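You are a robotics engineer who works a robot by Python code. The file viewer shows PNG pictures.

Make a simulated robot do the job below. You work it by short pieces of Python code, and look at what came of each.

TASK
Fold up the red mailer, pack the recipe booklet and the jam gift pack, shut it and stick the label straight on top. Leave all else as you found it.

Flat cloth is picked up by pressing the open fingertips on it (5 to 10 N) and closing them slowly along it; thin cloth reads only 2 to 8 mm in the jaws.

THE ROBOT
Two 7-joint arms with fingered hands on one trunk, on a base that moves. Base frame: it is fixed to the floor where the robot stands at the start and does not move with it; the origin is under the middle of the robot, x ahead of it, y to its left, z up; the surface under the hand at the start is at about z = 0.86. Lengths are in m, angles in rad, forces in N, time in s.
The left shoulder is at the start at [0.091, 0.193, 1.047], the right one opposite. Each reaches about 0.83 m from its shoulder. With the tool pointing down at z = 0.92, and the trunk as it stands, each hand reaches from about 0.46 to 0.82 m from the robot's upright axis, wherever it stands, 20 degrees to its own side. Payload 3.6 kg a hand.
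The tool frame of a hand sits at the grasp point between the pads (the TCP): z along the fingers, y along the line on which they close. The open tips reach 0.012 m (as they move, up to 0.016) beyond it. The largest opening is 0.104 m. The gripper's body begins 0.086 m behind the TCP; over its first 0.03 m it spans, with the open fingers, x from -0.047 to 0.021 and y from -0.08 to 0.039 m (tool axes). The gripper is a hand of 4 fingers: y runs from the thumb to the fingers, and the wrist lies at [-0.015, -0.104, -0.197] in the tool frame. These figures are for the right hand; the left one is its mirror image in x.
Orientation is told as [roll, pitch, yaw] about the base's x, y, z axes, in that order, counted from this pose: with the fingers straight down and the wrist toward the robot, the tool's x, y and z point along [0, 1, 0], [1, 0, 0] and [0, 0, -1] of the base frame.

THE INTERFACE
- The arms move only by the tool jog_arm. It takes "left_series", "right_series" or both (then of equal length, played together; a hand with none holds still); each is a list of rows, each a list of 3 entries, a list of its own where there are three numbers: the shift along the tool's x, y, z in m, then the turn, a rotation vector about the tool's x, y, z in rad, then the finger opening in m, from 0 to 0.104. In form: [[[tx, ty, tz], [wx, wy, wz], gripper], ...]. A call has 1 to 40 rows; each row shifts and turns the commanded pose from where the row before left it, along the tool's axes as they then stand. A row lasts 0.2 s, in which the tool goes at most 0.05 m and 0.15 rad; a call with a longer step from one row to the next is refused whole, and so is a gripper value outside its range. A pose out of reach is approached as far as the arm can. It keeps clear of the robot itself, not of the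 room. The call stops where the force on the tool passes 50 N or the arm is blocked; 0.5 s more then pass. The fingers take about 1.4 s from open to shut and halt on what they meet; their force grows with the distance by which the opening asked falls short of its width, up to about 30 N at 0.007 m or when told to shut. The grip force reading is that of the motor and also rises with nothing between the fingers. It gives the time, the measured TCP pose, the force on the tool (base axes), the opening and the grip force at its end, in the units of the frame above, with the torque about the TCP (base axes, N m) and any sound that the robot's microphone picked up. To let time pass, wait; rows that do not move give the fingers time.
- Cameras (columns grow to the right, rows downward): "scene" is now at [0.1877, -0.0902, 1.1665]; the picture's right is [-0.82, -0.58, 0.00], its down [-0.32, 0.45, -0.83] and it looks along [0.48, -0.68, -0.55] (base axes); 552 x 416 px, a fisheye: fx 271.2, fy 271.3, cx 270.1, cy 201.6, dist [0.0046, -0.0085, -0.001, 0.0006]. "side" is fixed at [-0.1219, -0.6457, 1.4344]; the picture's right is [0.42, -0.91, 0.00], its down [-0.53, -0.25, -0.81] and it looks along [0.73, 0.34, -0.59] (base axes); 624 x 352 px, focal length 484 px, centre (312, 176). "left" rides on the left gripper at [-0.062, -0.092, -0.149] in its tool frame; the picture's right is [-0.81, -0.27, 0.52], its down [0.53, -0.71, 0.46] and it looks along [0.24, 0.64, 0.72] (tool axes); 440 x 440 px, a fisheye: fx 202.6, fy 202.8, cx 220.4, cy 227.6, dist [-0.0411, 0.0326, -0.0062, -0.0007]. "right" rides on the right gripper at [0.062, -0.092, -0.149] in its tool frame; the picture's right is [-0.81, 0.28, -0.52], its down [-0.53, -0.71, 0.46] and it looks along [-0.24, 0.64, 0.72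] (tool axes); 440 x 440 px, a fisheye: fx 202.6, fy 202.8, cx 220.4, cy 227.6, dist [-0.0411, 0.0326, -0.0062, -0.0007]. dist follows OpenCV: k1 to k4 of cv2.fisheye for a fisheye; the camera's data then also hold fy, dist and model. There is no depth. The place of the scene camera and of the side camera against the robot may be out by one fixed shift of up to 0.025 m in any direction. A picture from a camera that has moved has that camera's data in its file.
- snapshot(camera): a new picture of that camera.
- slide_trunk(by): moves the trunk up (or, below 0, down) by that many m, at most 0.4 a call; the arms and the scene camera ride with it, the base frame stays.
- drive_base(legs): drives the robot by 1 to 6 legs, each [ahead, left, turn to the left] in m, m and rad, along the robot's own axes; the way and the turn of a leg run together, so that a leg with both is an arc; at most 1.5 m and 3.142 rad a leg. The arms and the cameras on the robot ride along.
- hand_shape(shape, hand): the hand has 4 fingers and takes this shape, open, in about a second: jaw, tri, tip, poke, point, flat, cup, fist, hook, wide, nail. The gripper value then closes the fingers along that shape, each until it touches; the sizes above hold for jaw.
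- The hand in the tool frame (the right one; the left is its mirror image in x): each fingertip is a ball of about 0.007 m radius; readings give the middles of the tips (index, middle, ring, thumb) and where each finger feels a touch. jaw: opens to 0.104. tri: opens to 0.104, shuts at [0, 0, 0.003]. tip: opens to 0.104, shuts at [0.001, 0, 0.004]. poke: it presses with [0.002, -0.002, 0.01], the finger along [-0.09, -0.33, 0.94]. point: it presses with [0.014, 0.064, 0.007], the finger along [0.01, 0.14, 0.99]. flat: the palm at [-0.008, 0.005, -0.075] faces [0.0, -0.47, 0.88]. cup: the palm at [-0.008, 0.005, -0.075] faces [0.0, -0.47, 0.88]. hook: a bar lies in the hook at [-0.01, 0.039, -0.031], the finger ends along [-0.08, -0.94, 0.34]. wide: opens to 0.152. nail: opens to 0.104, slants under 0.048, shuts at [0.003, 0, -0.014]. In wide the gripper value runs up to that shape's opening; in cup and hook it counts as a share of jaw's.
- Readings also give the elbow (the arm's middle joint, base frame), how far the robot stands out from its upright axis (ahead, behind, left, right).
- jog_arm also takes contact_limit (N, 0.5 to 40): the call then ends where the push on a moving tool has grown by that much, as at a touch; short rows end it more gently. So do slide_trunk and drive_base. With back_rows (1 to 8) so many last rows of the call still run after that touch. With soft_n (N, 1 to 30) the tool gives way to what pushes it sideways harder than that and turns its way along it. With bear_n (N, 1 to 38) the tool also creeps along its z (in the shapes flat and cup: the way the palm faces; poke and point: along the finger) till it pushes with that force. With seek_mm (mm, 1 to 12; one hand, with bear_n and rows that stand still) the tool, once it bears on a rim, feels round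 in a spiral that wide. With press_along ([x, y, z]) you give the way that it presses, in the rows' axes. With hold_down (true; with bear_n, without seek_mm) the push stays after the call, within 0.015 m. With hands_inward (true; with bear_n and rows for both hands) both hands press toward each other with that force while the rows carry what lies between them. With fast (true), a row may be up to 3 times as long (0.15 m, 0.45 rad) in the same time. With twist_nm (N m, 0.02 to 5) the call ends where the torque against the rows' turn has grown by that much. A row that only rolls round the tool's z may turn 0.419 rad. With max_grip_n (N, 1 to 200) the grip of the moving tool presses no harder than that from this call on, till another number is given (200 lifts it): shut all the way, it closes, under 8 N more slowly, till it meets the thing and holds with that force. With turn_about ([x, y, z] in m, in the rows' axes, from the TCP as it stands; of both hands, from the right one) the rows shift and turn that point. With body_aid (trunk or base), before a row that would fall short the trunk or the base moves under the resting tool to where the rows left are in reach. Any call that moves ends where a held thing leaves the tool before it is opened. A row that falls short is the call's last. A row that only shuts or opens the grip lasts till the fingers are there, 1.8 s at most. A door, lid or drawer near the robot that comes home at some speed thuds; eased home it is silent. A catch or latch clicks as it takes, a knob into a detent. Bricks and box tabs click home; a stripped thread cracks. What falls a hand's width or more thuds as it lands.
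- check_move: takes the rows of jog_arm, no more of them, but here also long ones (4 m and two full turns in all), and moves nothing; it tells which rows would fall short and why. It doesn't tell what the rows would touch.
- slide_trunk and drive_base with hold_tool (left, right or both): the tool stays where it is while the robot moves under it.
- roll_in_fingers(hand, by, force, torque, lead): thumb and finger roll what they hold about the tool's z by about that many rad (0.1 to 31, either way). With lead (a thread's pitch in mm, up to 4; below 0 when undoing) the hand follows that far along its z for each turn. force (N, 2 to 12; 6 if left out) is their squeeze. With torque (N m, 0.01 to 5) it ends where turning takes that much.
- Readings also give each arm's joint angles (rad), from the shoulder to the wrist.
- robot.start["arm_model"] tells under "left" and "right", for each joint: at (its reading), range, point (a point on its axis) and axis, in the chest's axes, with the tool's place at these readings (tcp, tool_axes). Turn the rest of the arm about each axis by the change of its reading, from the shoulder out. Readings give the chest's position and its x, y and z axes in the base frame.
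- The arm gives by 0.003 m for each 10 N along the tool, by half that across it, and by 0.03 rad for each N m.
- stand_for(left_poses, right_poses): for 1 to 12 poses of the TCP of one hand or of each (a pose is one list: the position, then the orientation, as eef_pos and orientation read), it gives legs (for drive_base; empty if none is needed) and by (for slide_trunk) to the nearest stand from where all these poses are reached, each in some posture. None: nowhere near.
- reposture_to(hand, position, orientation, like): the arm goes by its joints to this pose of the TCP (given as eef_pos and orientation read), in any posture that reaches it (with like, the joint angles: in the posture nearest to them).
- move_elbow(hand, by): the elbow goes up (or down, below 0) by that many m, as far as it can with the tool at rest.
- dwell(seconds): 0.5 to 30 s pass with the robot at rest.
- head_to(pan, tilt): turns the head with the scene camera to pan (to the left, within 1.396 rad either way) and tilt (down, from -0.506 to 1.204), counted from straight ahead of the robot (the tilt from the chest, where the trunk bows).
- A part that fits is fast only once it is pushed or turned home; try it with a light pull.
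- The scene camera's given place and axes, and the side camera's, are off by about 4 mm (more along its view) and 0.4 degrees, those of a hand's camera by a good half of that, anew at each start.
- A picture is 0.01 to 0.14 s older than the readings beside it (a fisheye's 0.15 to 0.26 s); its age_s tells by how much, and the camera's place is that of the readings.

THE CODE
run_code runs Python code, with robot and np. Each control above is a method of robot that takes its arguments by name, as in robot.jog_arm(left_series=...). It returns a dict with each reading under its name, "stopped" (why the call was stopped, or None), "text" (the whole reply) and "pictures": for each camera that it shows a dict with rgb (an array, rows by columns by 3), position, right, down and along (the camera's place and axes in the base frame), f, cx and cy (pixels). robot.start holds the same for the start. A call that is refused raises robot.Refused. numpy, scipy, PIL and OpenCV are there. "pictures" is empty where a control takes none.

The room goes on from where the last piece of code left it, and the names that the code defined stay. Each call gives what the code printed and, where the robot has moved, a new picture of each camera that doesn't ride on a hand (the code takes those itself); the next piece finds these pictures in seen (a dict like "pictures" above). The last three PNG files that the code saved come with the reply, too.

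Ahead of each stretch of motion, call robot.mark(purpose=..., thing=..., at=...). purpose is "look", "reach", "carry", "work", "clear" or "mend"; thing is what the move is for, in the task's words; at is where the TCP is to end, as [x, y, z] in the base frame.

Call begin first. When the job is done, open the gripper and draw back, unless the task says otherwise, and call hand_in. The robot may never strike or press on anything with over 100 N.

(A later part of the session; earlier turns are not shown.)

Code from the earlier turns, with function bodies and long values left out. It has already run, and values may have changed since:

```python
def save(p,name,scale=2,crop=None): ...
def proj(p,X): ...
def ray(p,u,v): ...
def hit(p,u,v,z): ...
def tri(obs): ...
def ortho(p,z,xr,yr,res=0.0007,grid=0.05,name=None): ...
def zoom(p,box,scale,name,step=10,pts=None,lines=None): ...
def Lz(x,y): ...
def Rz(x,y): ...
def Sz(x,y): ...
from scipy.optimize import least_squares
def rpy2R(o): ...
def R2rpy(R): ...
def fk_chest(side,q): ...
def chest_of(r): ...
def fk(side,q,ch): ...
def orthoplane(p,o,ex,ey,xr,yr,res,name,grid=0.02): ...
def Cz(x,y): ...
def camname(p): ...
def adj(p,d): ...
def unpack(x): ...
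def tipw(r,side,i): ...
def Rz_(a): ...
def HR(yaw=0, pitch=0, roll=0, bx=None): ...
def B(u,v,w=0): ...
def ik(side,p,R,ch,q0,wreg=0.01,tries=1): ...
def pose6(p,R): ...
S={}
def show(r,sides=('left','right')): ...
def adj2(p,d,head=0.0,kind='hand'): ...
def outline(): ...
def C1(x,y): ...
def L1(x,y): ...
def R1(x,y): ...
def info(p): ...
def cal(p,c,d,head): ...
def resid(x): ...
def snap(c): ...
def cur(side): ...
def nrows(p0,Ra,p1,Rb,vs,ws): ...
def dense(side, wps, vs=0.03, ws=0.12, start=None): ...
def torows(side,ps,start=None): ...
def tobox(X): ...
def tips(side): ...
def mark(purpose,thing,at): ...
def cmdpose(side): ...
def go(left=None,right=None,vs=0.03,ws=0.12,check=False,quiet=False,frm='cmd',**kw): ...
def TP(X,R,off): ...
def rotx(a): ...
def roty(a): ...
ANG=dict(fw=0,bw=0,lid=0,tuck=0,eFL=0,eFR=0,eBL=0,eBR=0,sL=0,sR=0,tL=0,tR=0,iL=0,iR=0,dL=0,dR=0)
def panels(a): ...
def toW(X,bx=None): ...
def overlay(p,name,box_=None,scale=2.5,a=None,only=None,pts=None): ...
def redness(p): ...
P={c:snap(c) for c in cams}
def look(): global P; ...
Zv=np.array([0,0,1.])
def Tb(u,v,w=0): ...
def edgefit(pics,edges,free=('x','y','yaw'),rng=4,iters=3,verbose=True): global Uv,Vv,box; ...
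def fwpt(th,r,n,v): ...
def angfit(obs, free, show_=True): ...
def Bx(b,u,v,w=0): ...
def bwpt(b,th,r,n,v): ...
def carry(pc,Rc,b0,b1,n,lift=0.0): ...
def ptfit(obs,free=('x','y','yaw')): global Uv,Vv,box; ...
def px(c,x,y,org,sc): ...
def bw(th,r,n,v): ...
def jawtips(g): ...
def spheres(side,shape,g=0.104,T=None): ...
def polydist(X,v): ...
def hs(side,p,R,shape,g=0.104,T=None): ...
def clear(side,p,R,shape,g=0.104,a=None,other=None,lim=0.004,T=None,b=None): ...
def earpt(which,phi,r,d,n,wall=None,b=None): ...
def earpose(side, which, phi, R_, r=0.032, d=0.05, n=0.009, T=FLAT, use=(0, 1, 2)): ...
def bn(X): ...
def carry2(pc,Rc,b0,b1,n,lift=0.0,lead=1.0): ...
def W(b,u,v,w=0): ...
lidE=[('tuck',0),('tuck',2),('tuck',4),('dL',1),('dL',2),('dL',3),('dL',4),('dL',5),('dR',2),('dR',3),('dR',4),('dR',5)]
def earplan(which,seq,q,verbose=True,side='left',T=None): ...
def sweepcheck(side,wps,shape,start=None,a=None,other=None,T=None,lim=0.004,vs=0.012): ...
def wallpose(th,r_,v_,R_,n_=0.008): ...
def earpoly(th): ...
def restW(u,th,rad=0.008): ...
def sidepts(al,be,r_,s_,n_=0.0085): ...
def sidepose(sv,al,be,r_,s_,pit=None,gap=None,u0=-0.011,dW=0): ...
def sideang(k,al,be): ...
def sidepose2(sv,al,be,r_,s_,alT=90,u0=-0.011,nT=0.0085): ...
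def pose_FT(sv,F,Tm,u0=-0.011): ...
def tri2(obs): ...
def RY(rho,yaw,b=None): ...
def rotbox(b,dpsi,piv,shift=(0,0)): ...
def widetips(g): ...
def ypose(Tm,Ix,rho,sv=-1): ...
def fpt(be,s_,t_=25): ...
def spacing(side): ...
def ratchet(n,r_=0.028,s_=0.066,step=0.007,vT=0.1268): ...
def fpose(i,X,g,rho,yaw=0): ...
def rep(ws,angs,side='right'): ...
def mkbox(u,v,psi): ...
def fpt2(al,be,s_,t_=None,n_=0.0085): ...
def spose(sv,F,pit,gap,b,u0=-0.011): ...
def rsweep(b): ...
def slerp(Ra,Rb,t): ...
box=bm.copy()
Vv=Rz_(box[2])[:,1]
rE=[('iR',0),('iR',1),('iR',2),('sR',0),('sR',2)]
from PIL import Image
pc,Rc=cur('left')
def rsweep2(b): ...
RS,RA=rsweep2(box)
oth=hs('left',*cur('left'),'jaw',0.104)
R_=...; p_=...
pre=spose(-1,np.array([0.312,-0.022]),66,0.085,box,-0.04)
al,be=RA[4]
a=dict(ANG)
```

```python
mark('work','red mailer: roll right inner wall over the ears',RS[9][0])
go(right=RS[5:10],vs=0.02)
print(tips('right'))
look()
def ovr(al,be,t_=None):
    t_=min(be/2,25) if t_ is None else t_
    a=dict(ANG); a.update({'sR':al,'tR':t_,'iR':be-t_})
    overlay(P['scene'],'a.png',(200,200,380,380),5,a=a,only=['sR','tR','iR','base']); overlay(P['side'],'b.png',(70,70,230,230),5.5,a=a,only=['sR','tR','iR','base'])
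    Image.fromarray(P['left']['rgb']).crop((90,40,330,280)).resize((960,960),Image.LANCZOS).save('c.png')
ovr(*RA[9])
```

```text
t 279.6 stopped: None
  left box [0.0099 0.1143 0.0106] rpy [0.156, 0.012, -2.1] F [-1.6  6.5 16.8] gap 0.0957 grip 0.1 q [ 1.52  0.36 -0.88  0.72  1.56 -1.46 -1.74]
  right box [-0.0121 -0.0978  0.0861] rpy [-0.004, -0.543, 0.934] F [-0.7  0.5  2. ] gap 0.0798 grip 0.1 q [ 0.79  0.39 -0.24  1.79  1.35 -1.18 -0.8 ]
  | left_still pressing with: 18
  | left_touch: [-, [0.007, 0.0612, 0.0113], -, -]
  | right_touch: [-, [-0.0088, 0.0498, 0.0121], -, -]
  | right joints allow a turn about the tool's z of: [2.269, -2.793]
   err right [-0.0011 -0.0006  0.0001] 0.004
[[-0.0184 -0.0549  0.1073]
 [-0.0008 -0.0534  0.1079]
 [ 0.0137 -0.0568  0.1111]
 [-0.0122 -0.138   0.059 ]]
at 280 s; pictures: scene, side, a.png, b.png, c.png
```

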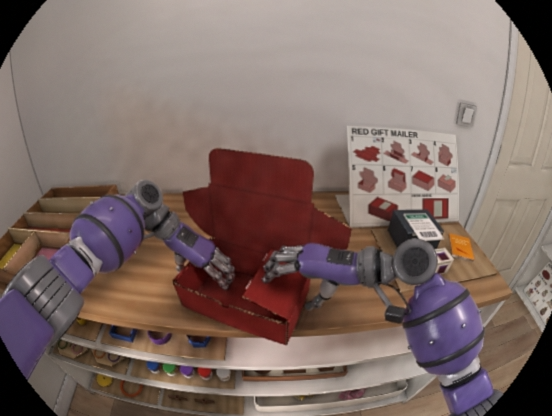

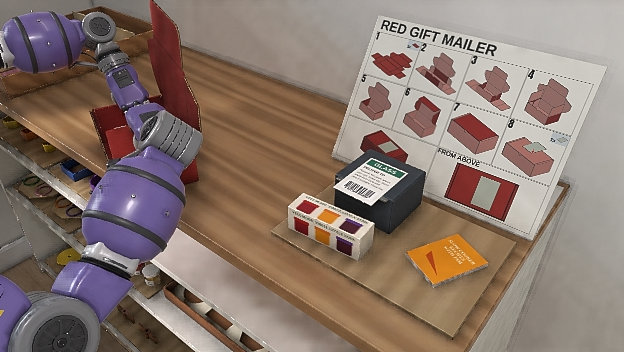

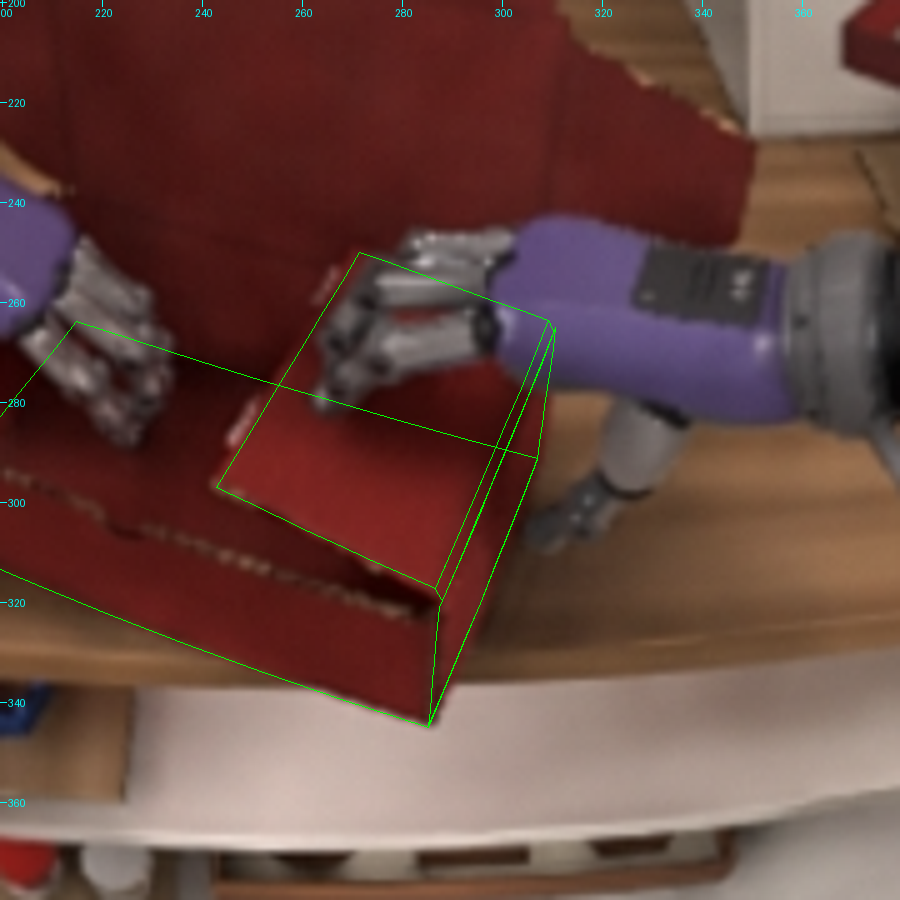

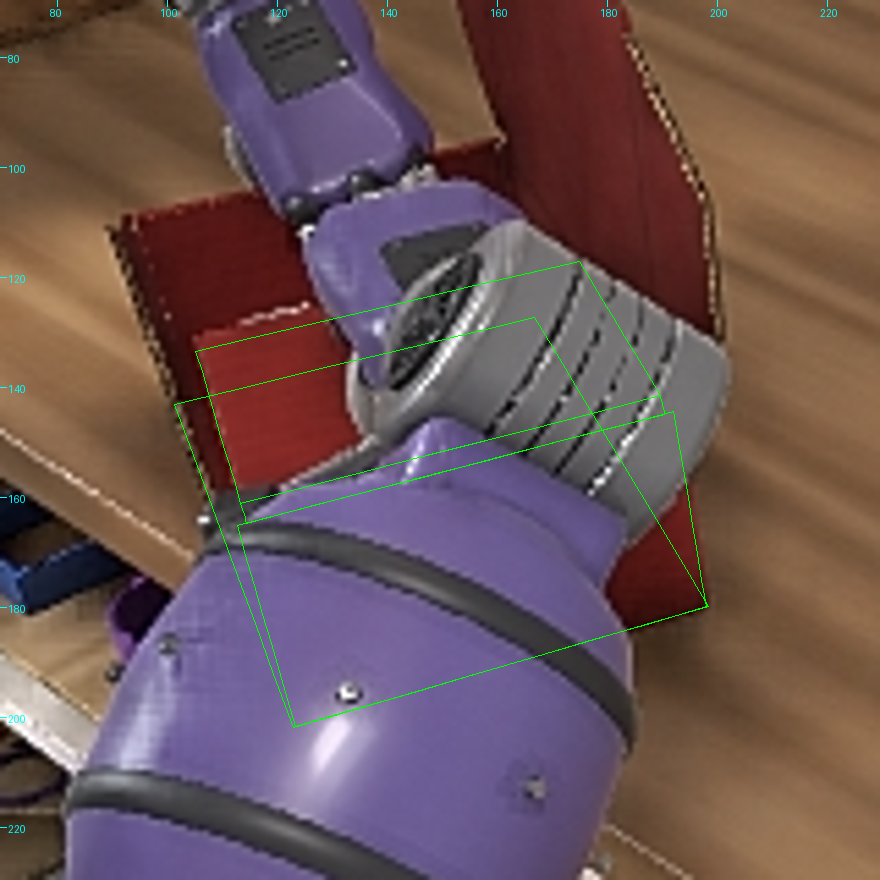

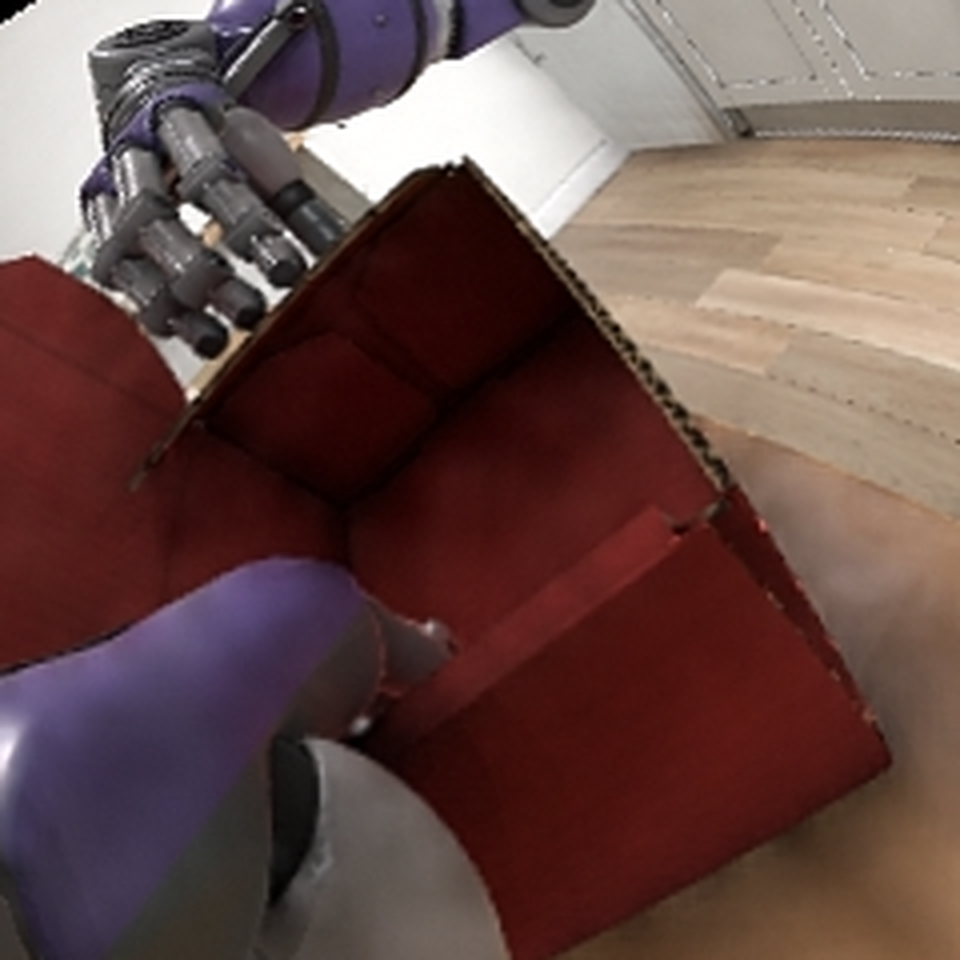

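```python
mark('work','red mailer: roll right inner wall down',RS[13][0])
go(right=RS[10:14],vs=0.012)
print(tips('right'),spacing('right'))
look(); ovr(*RA[13])
```

```text
t 282.6 stopped: stopped in row 5 (right hand): the held thing left the tool; the commanded pose is now the measured one
  left box [0.01   0.1142 0.0105] rpy [0.158, 0.01, -2.1] F [-1.2  4.7 18.4] gap 0.0956 grip 0.1 q [ 1.51  0.37 -0.88  0.72  1.56 -1.46 -1.74]
  right box [-0.012  -0.1059  0.0489] rpy [-0.001, -0.185, 0.926] F [-0.2  1.1  0.9] gap 0.0417 grip 0.0 q [ 0.94  0.41 -0.44  1.76  1.1  -1.35 -0.59]
  | left_still pressing with: 18
  | left_touch: [-, [0.0072, 0.0616, 0.0114], -, -]
  | right_touch: [[0.0065, 0.0234, 0.0067], [-0.0111, 0.024, 0.0075], -, -]
  | right joints allow a turn about the tool's z of: [2.269, -2.793]
  | stopped in row 5 (right hand): the held thing left the tool; the commanded pose is now the measured one
   err right [-0.001   0.0005  0.002 ] 0.013
[[-0.0177 -0.0767  0.051 ]
 [-0.0007 -0.0756  0.0494]
 [ 0.0147 -0.0776  0.0543]
 [-0.0126 -0.1329  0.0401]] 0.0577
at 283 s; pictures: scene, side, a.png, b.png, c.png
```

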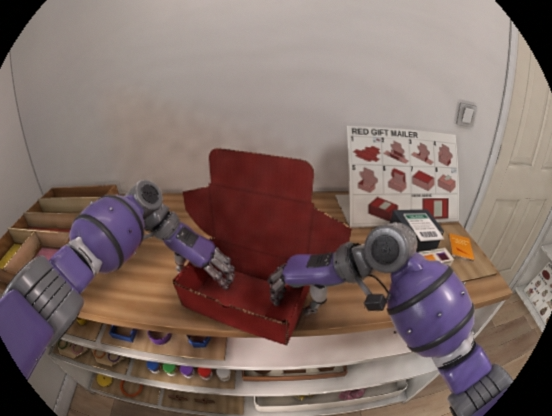

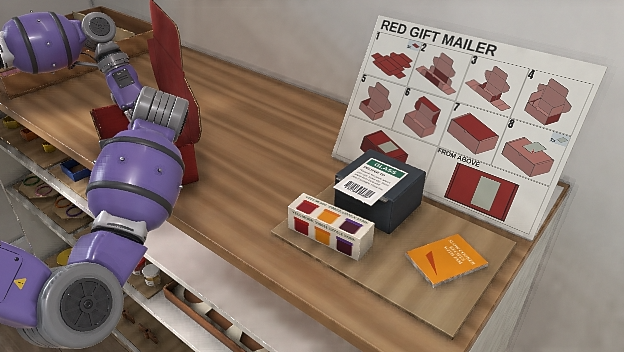

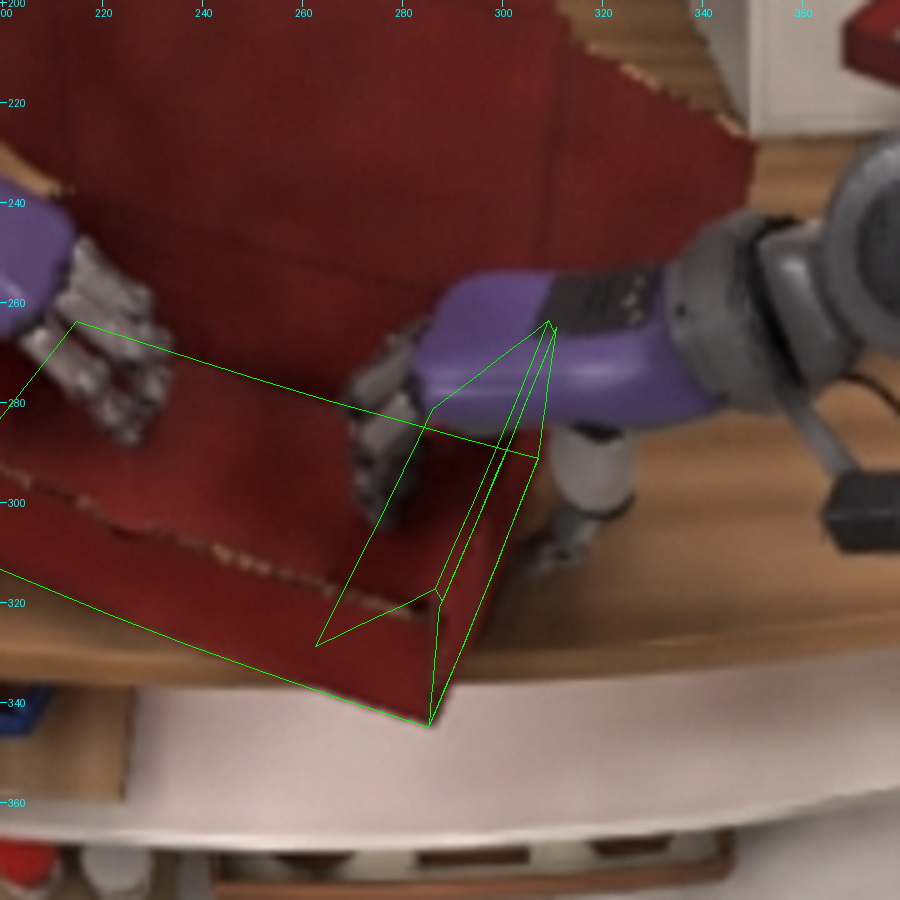

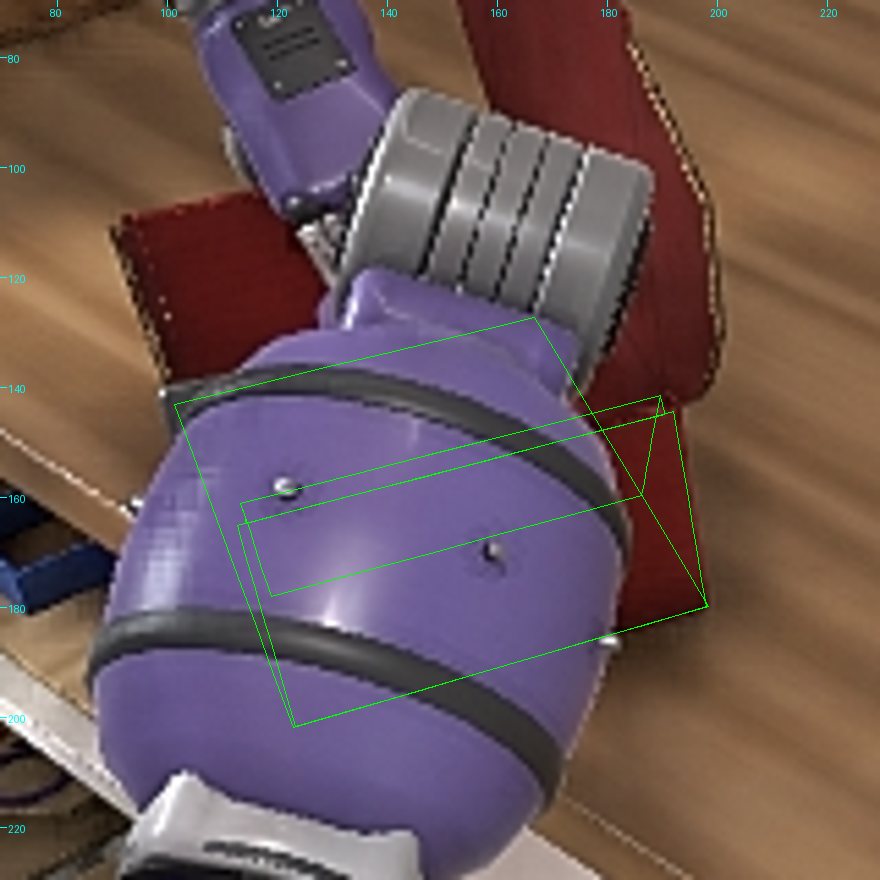

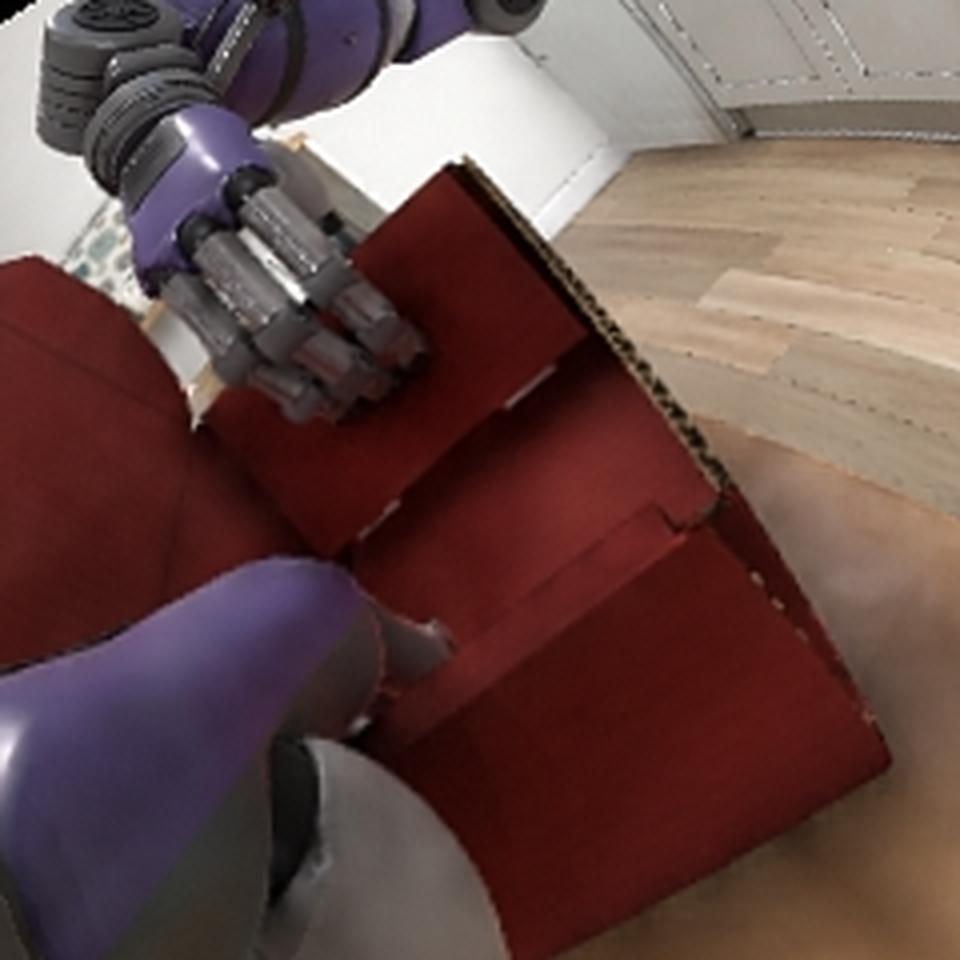

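```python
def poseFT2(F,Tm,u0,roll):
    F=np.array(F); d=F-np.array(Tm); pit=np.degrees(np.arctan2(d[1],-d[0])); gap=np.linalg.norm(d)-0.015
    R_=HR(90,pit,roll); return (TP(B(u0,-F[0],F[1]),R_,[0.006,gap/2+0.0075,0.004]),R_,float(round(gap,4)))
WP=[poseFT2(fpt2(90,157,0.060),(0.133,0.032),-0.010,-7),poseFT2(fpt2(90,167,0.064),(0.131,0.025),-0.002,-14)]
for (p_,R_,g_),be in zip(WP,(157,167)):
    print(tobox(p_).round(4),g_,R_.T@Zv,clear('right',p_,R_,'jaw',g_,a={'sR':90,'tR':25,'iR':be-25,'eFR':90,'eBR':90}))
Rf=HR(90,10.5,-21); pf=B(0.012,-0.116,0.021)
print([tobox(pf+Rf@np.array(t)).round(4) for t in [[0.006,0.009,0.004],[-0.011,0.009,0.004],[-0.027,0.009,0],[0,-0.009,0.003]]])
print(clear('right',pf,Rf,'jaw',0.004,a={'sR':90,'tR':25,'iR':150,'eFR':90,'eBR':90},lim=0.01))
go(right=WP+[(pf,Rf,0.0)],check=True,frm='cur')
```

```text
[-0.0043 -0.1086  0.0387] 0.0347 [-0.12186934  0.07956197 -0.98935219] iR:index -1
[ 0.0032 -0.1118  0.0316] 0.024 [-0.2419219   0.06078616 -0.96838982] iR:index -1
[array([ 0.0072, -0.1064,  0.0167]), array([ 0.0231, -0.1064,  0.0228]), array([ 0.0366, -0.1072,  0.0322]), array([ 0.0136, -0.1243,  0.0167])]
base:index 8; eFR:index 7; eBR:ring -1; sR:thumb -2; tR:palm 0; iR:index -6
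6 rows: every row is in reach
right
at 283 s; pictures: scene, side
```

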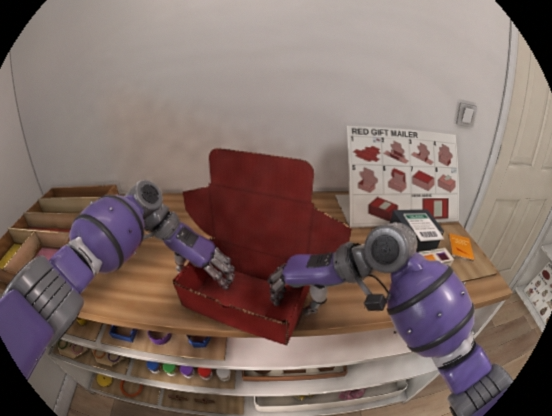

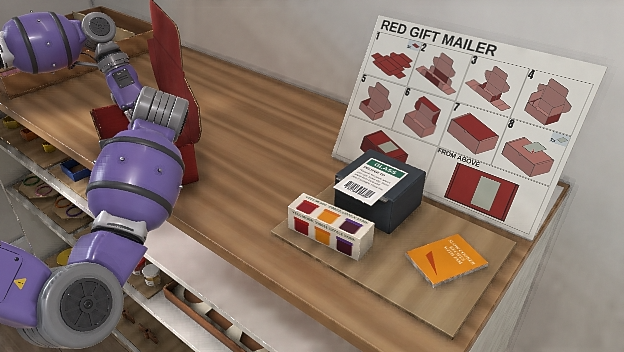

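```python
WP=[poseFT2(fpt2(90,157,0.060),(0.133,0.029),-0.010,-8),poseFT2(fpt2(90,167,0.063),(0.131,0.023),-0.001,-16)]
mark('work','red mailer: press right inner wall out against the ears',pf)
go(right=[WP[0]+(3,),WP[1]+(3,)],frm='cur',max_grip_n=12)
print(tips('right'),spacing('right'))
look(); ovr(90,167)
```

```text
t 284.8 stopped: None
  left box [0.011  0.1118 0.0097] rpy [0.162, 0.008, -2.098] F [-0.8  4.5 19.4] gap 0.096 grip 0.1 q [ 1.51  0.36 -0.88  0.71  1.56 -1.46 -1.74]
  right box [ 0.0034 -0.1126  0.035 ] rpy [-0.279, -0.134, 0.972] F [-3.  -1.3  6.8] gap 0.0257 grip 11.0 q [ 0.87  0.46 -0.5   1.87  0.89 -1.22 -0.65]
  | left_still pressing with: 18
  | left_touch: [[-0.0065, 0.0593, 0.0092], [0.0079, 0.0649, 0.011], -, -]
  | right_touch: [[0.0055, 0.0167, 0.0041], [-0.0104, 0.0145, 0.0035], -, [0.0013, -0.0103, 0.0016]]
  | right joints allow a turn about the tool's z of: [1.571, -3.142]
   err right [-0.001  -0.0004  0.0037] 0.005
[[-0.0018 -0.0928  0.0314]
 [ 0.0138 -0.0928  0.0383]
 [ 0.0283 -0.0915  0.0454]
 [ 0.0043 -0.1268  0.0308]] 0.03415
at 285 s; pictures: scene, side, a.png, b.png, c.png
```

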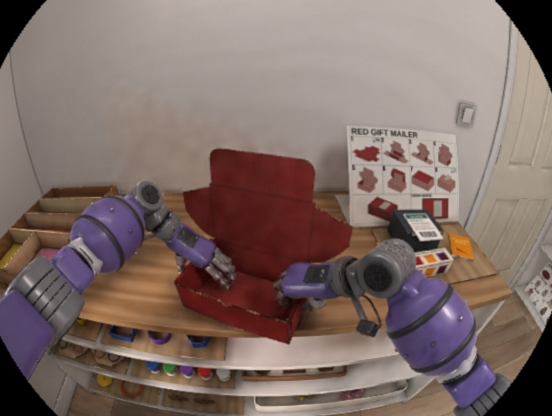

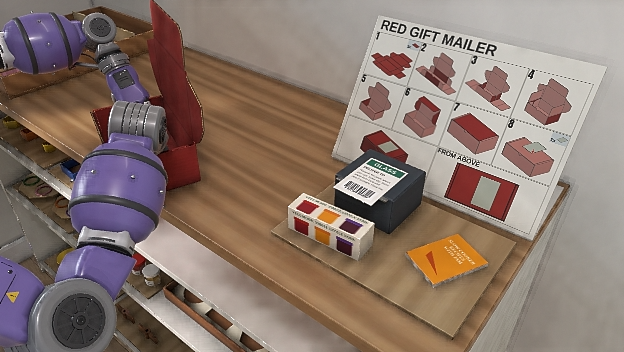

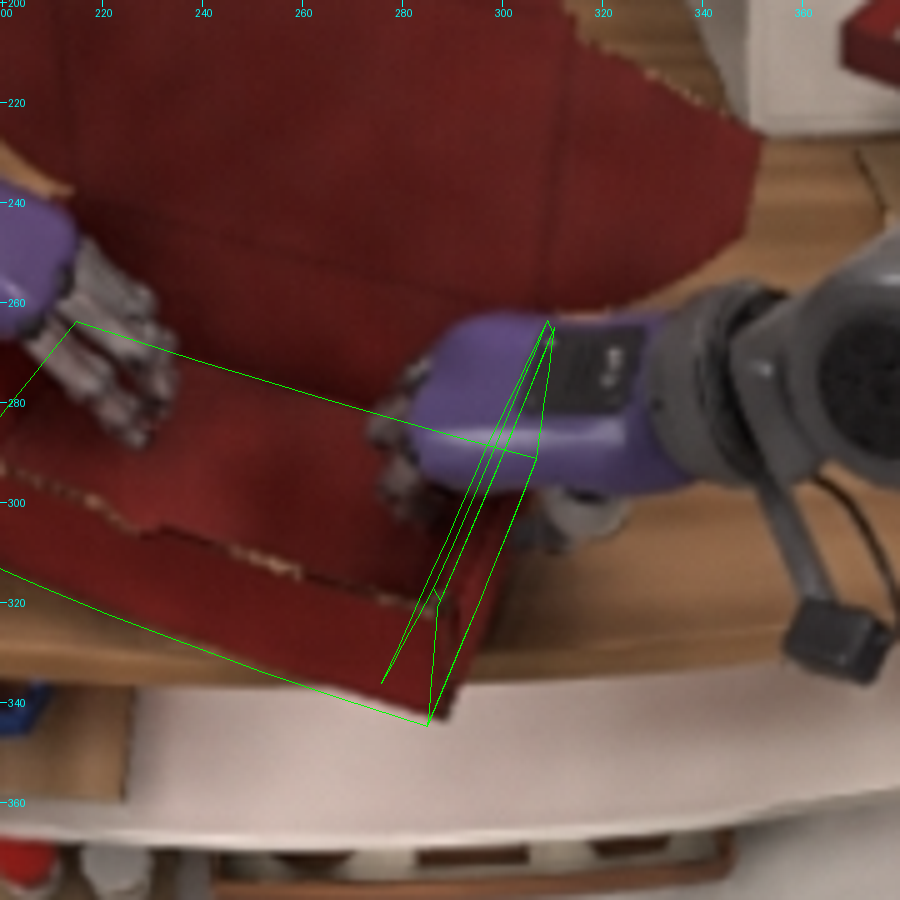

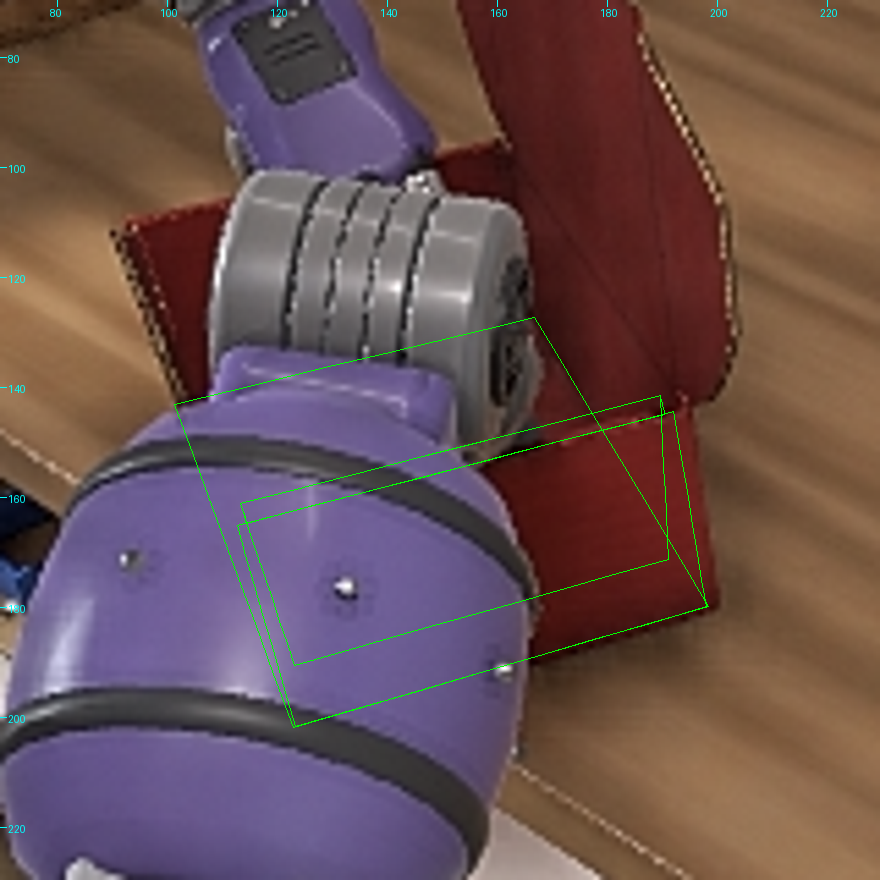

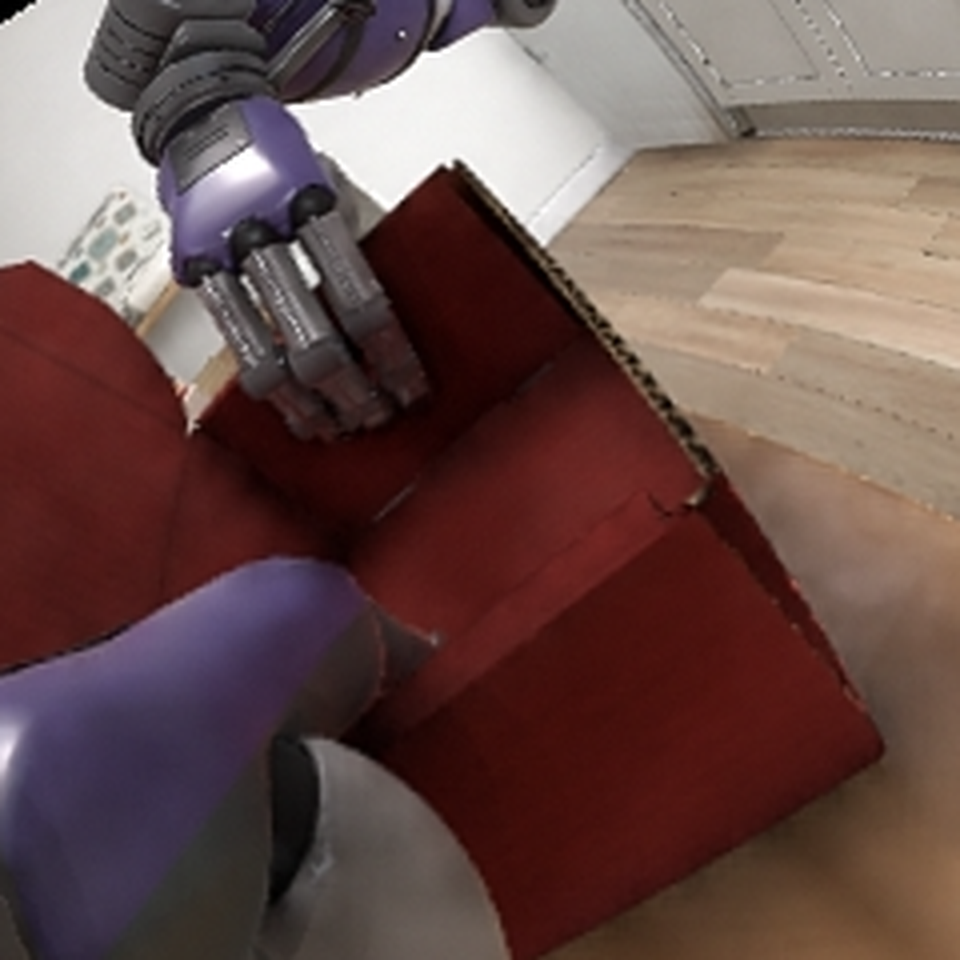

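```python
edgefit([P['scene'],P['side']],lidE,('x','y','yaw'),rng=4)
print(tips('right'))
Rq=HR(90,9,-17); pc,Rc=cur('right'); pb=tobox(pc)
pq=B(pb[0],-0.1135,pb[2])
go(right=[(pq,Rq,0.0,2),(pq,Rq,0.0,1)],frm='cur',max_grip_n=20)
print(tips('right'),spacing('right'))
```

```text
fit {'x': -0.4, 'y': -3.5, 'yaw': 1.2} n 190 med 0.4 bench [-0.0954  0.0383] yaw -21.9
[[-0.0047 -0.0897  0.0314]
 [ 0.0109 -0.0899  0.0383]
 [ 0.0254 -0.0888  0.0454]
 [ 0.001  -0.1238  0.0308]]
t 288.2 stopped: None
  left box [0.0112 0.1109 0.0111] rpy [0.155, 0.003, -2.102] F [ 0.8 -4.1 19.1] gap 0.0951 grip 0.1 q [ 1.52  0.36 -0.88  0.71  1.56 -1.46 -1.74]
  right box [ 0.001  -0.1118  0.0316] rpy [-0.304, -0.15, 0.988] F [-0.8  6.   2.9] gap 0.0234 grip 20.2 q [ 0.85  0.47 -0.49  1.88  0.9  -1.19 -0.69]
  | left_still pressing with: 18
  | left_touch: [[-0.0085, 0.0604, 0.0094], [0.0061, 0.0604, 0.0109], -, -]
  | right_touch: [[0.0062, 0.0164, 0.0048], [-0.0104, 0.0144, 0.0041], [-0.0275, 0.0129, -0.0004], [0.0016, -0.0096, 0.0025]]
  | right joints allow a turn about the tool's z of: [1.571, -3.142]
   err right [ 0.0006  0.0017 -0.0034] 0.004
[[-0.0044 -0.0908  0.0288]
 [ 0.0118 -0.0914  0.0341]
 [ 0.0273 -0.0934  0.043 ]
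 [ 0.0017 -0.1258  0.0277]] 0.034699999999999995
at 288 s; pictures: scene, side
```

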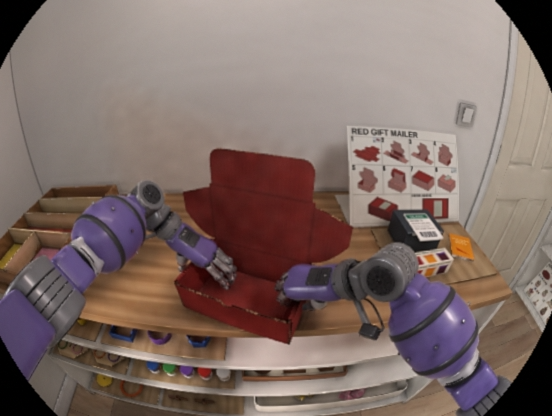

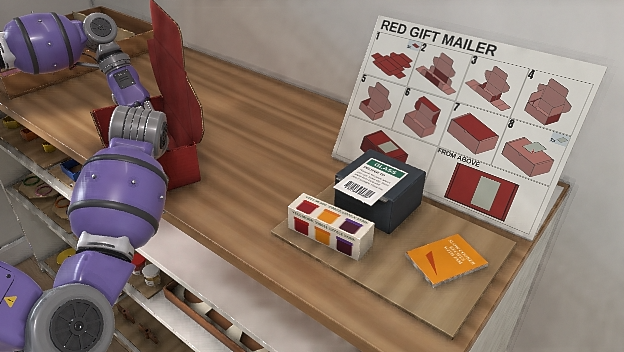

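```python
look()
edgefit([P['scene'],P['side']],lidE,('x','y','yaw'),rng=4)
print(tips('right'))
def bright(p,gam=0.55):
    q=dict(p); q['rgb']=(255*(np.asarray(p['rgb'])/255.)**gam).astype(np.uint8); return q
a=dict(ANG); a.update({'sR':90,'tR':25,'iR':138})
zoom(bright(P['left']),(130,65,250,200),8,'a.png',step=10)
overlay(bright(P['left']),'b.png',(130,65,250,200),8,a=a,only=['sR','tR','iR','base'])
overlay(bright(P['right']),'c.png',(100,60,360,320),4,a=a,only=['sR','tR','iR','base','fw'])
```

```text
fit {'x': -0.1, 'y': -0.0, 'yaw': -0.0} n 190 med 0.41 bench [-0.0955  0.0383] yaw -21.9
[[-0.0043 -0.0907  0.0288]
 [ 0.012  -0.0914  0.0341]
 [ 0.0274 -0.0933  0.043 ]
 [ 0.0019 -0.1257  0.0277]]
at 291 s; pictures: a.png, b.png, c.png
```

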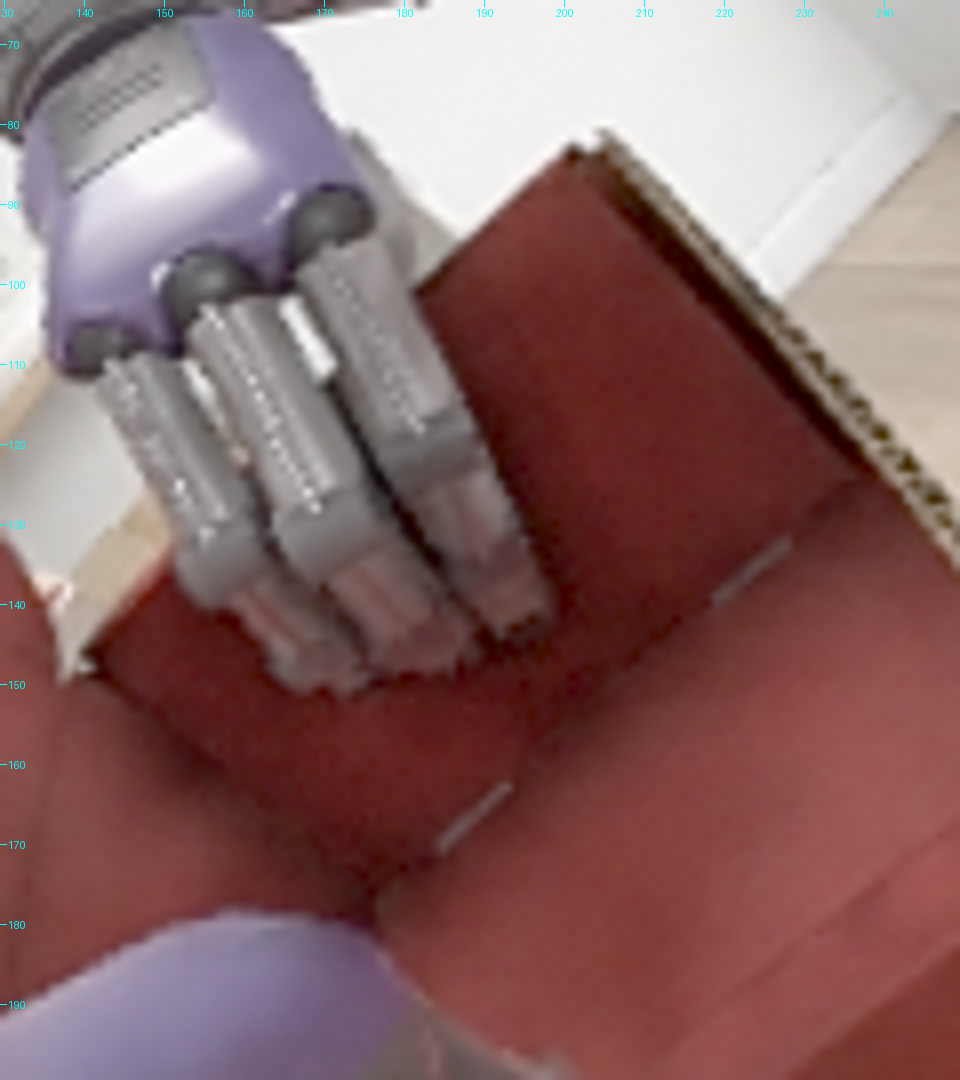

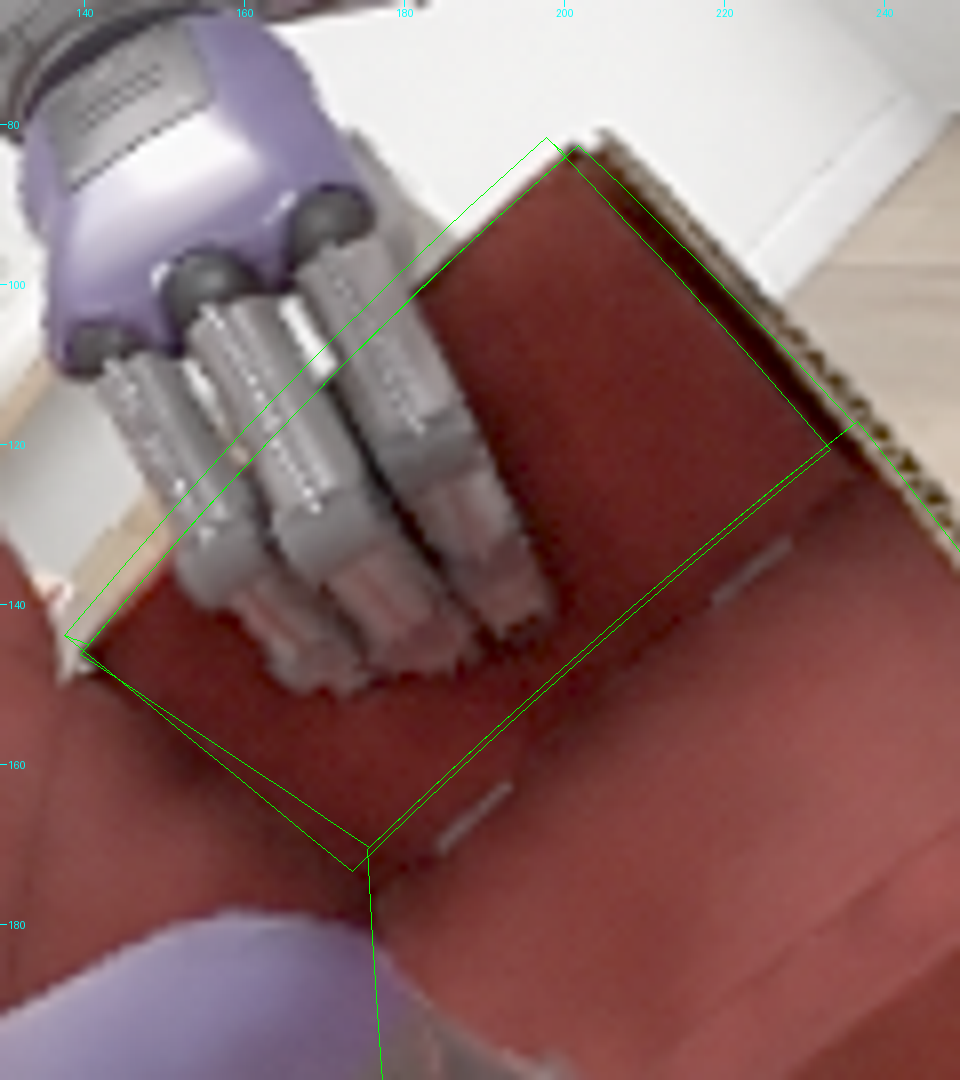

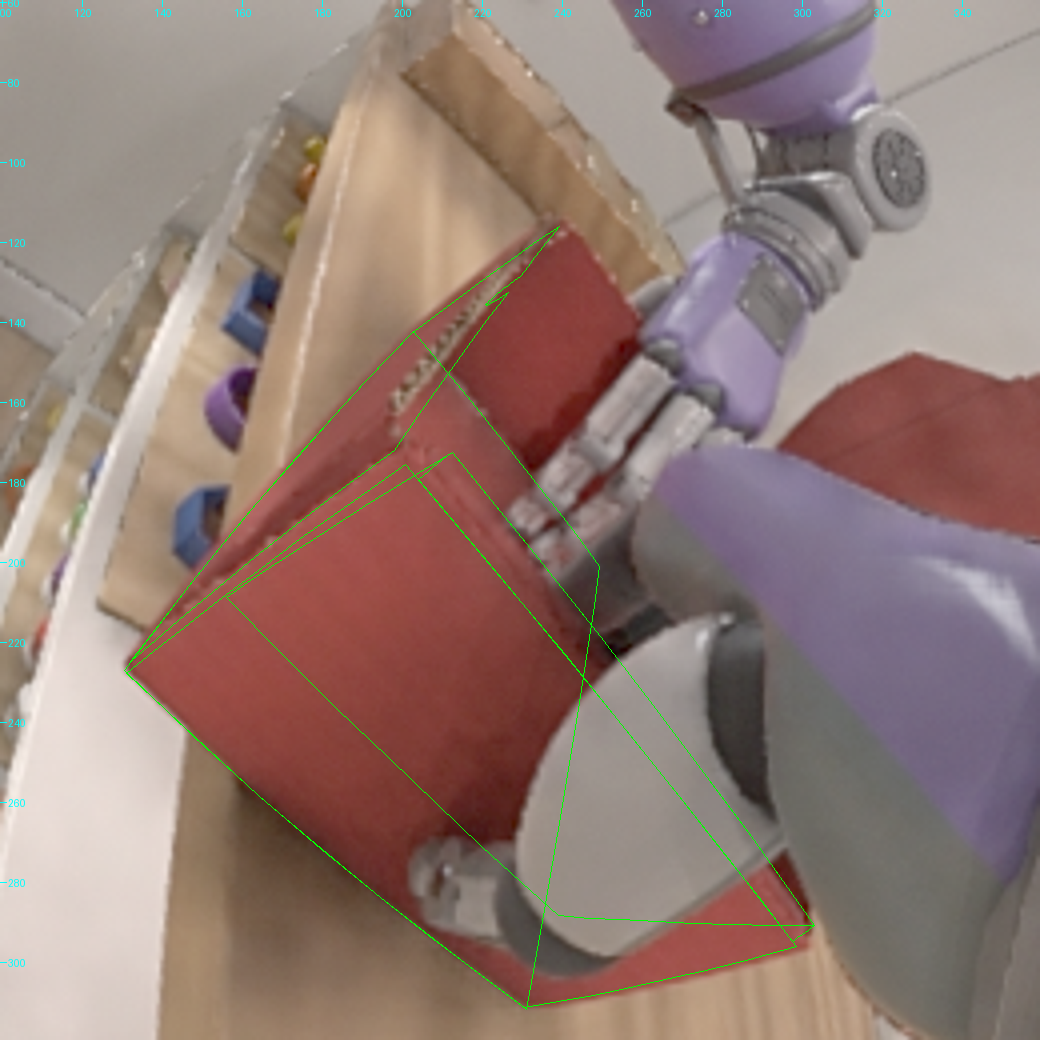

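```python
pts=[(0,200.8,83.3),(3,140.5,146),(1,236,124.3),(2,176.7,177)]
def f(x):
    a=dict(ANG); a.update({'sR':x[0],'tR':x[1],'iR':x[2]}); v=toW(panels(a)['iR'])
    r=[]
    for i,u,w in pts: r+=list(proj(P['left'],v[i])+x[3:5]-[u,w])
    r+=[(x[0]-90)/2,x[3]/1.0,x[4]/1.0]
    Fm=tips('right')[1]; vv=panels(a)['iR']; n=np.cross(vv[1]-vv[0],vv[3]-vv[0]); n/=np.linalg.norm(n)
    r.append((abs((Fm-vv[0])@n)-0.008)*1000/1.5)
    return r
s=least_squares(f,[90,60,100,0,0]); print(s.x.round(1),np.round(s.fun,1))
a=dict(ANG); a.update({'sR':s.x[0],'tR':s.x[1],'iR':s.x[2]}); print(panels(a)['iR'].round(4))
```

```text
[88.7 96.  68.8 -0.  -0. ] [ 0.1  1.4 -0.   0.4  0.2 -0.5 -0.3 -1.2 -0.7 -0.  -0.  -0.7]
[[-0.069  -0.1129  0.0825]
 [-0.066  -0.0899  0.0048]
 [ 0.066  -0.0899  0.0048]
 [ 0.069  -0.1129  0.0825]]
at 291 s; pictures: none, as the robot has not moved
```

```python
pc,Rc=cur('right'); th=np.array(S['r']['right_fingertips'][3]); X=pc+Rc@th
Rq=HR(90,20,-17); pq=TP(X+Zv*0.002-Vv*0.001,Rq,th)
mark('mend','red mailer: lift right inner wall off the floor',pq)
go(right=[(pq,Rq,0.0,3),(pq,Rq,0.0,1)],frm='cur')
print(tips('right'),spacing('right'))
look(); zoom(bright(P['left']),(130,65,250,200),8,'a.png',step=10)
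```

```text
t 292.0 stopped: None
  left box [0.0113 0.1122 0.0113] rpy [0.15, 0.007, -2.098] F [ 2.3 -0.1 18.3] gap 0.0955 grip 0.0 q [ 1.52  0.36 -0.88  0.71  1.56 -1.47 -1.73]
  right box [ 0.0022 -0.1156  0.0322] rpy [-0.308, -0.323, 1.039] F [-0.4  3.2  0.1] gap 0.0175 grip 20.1 q [ 0.76  0.51 -0.41  1.85  1.11 -1.03 -0.88]
  | left_still pressing with: 18
  | left_touch: [[-0.01, 0.0606, 0.0088], [0.0063, 0.0618, 0.0117], -, -]
  | right_touch: [[0.0056, 0.0098, 0.003], [-0.0109, 0.0094, 0.002], [-0.0271, 0.0115, -0.0019], [0.0003, -0.0052, 0.0042]]
  | right joints allow a turn about the tool's z of: [1.396, -4.014]
   err right [ 0.0018 -0.0018 -0.0039] 0.013
[[-0.0037 -0.1002  0.0313]
 [ 0.0123 -0.1004  0.0376]
 [ 0.0257 -0.1004  0.0457]
 [ 0.0023 -0.1244  0.0274]] 0.024800000000000003
at 292 s; pictures: scene, side, a.png
```

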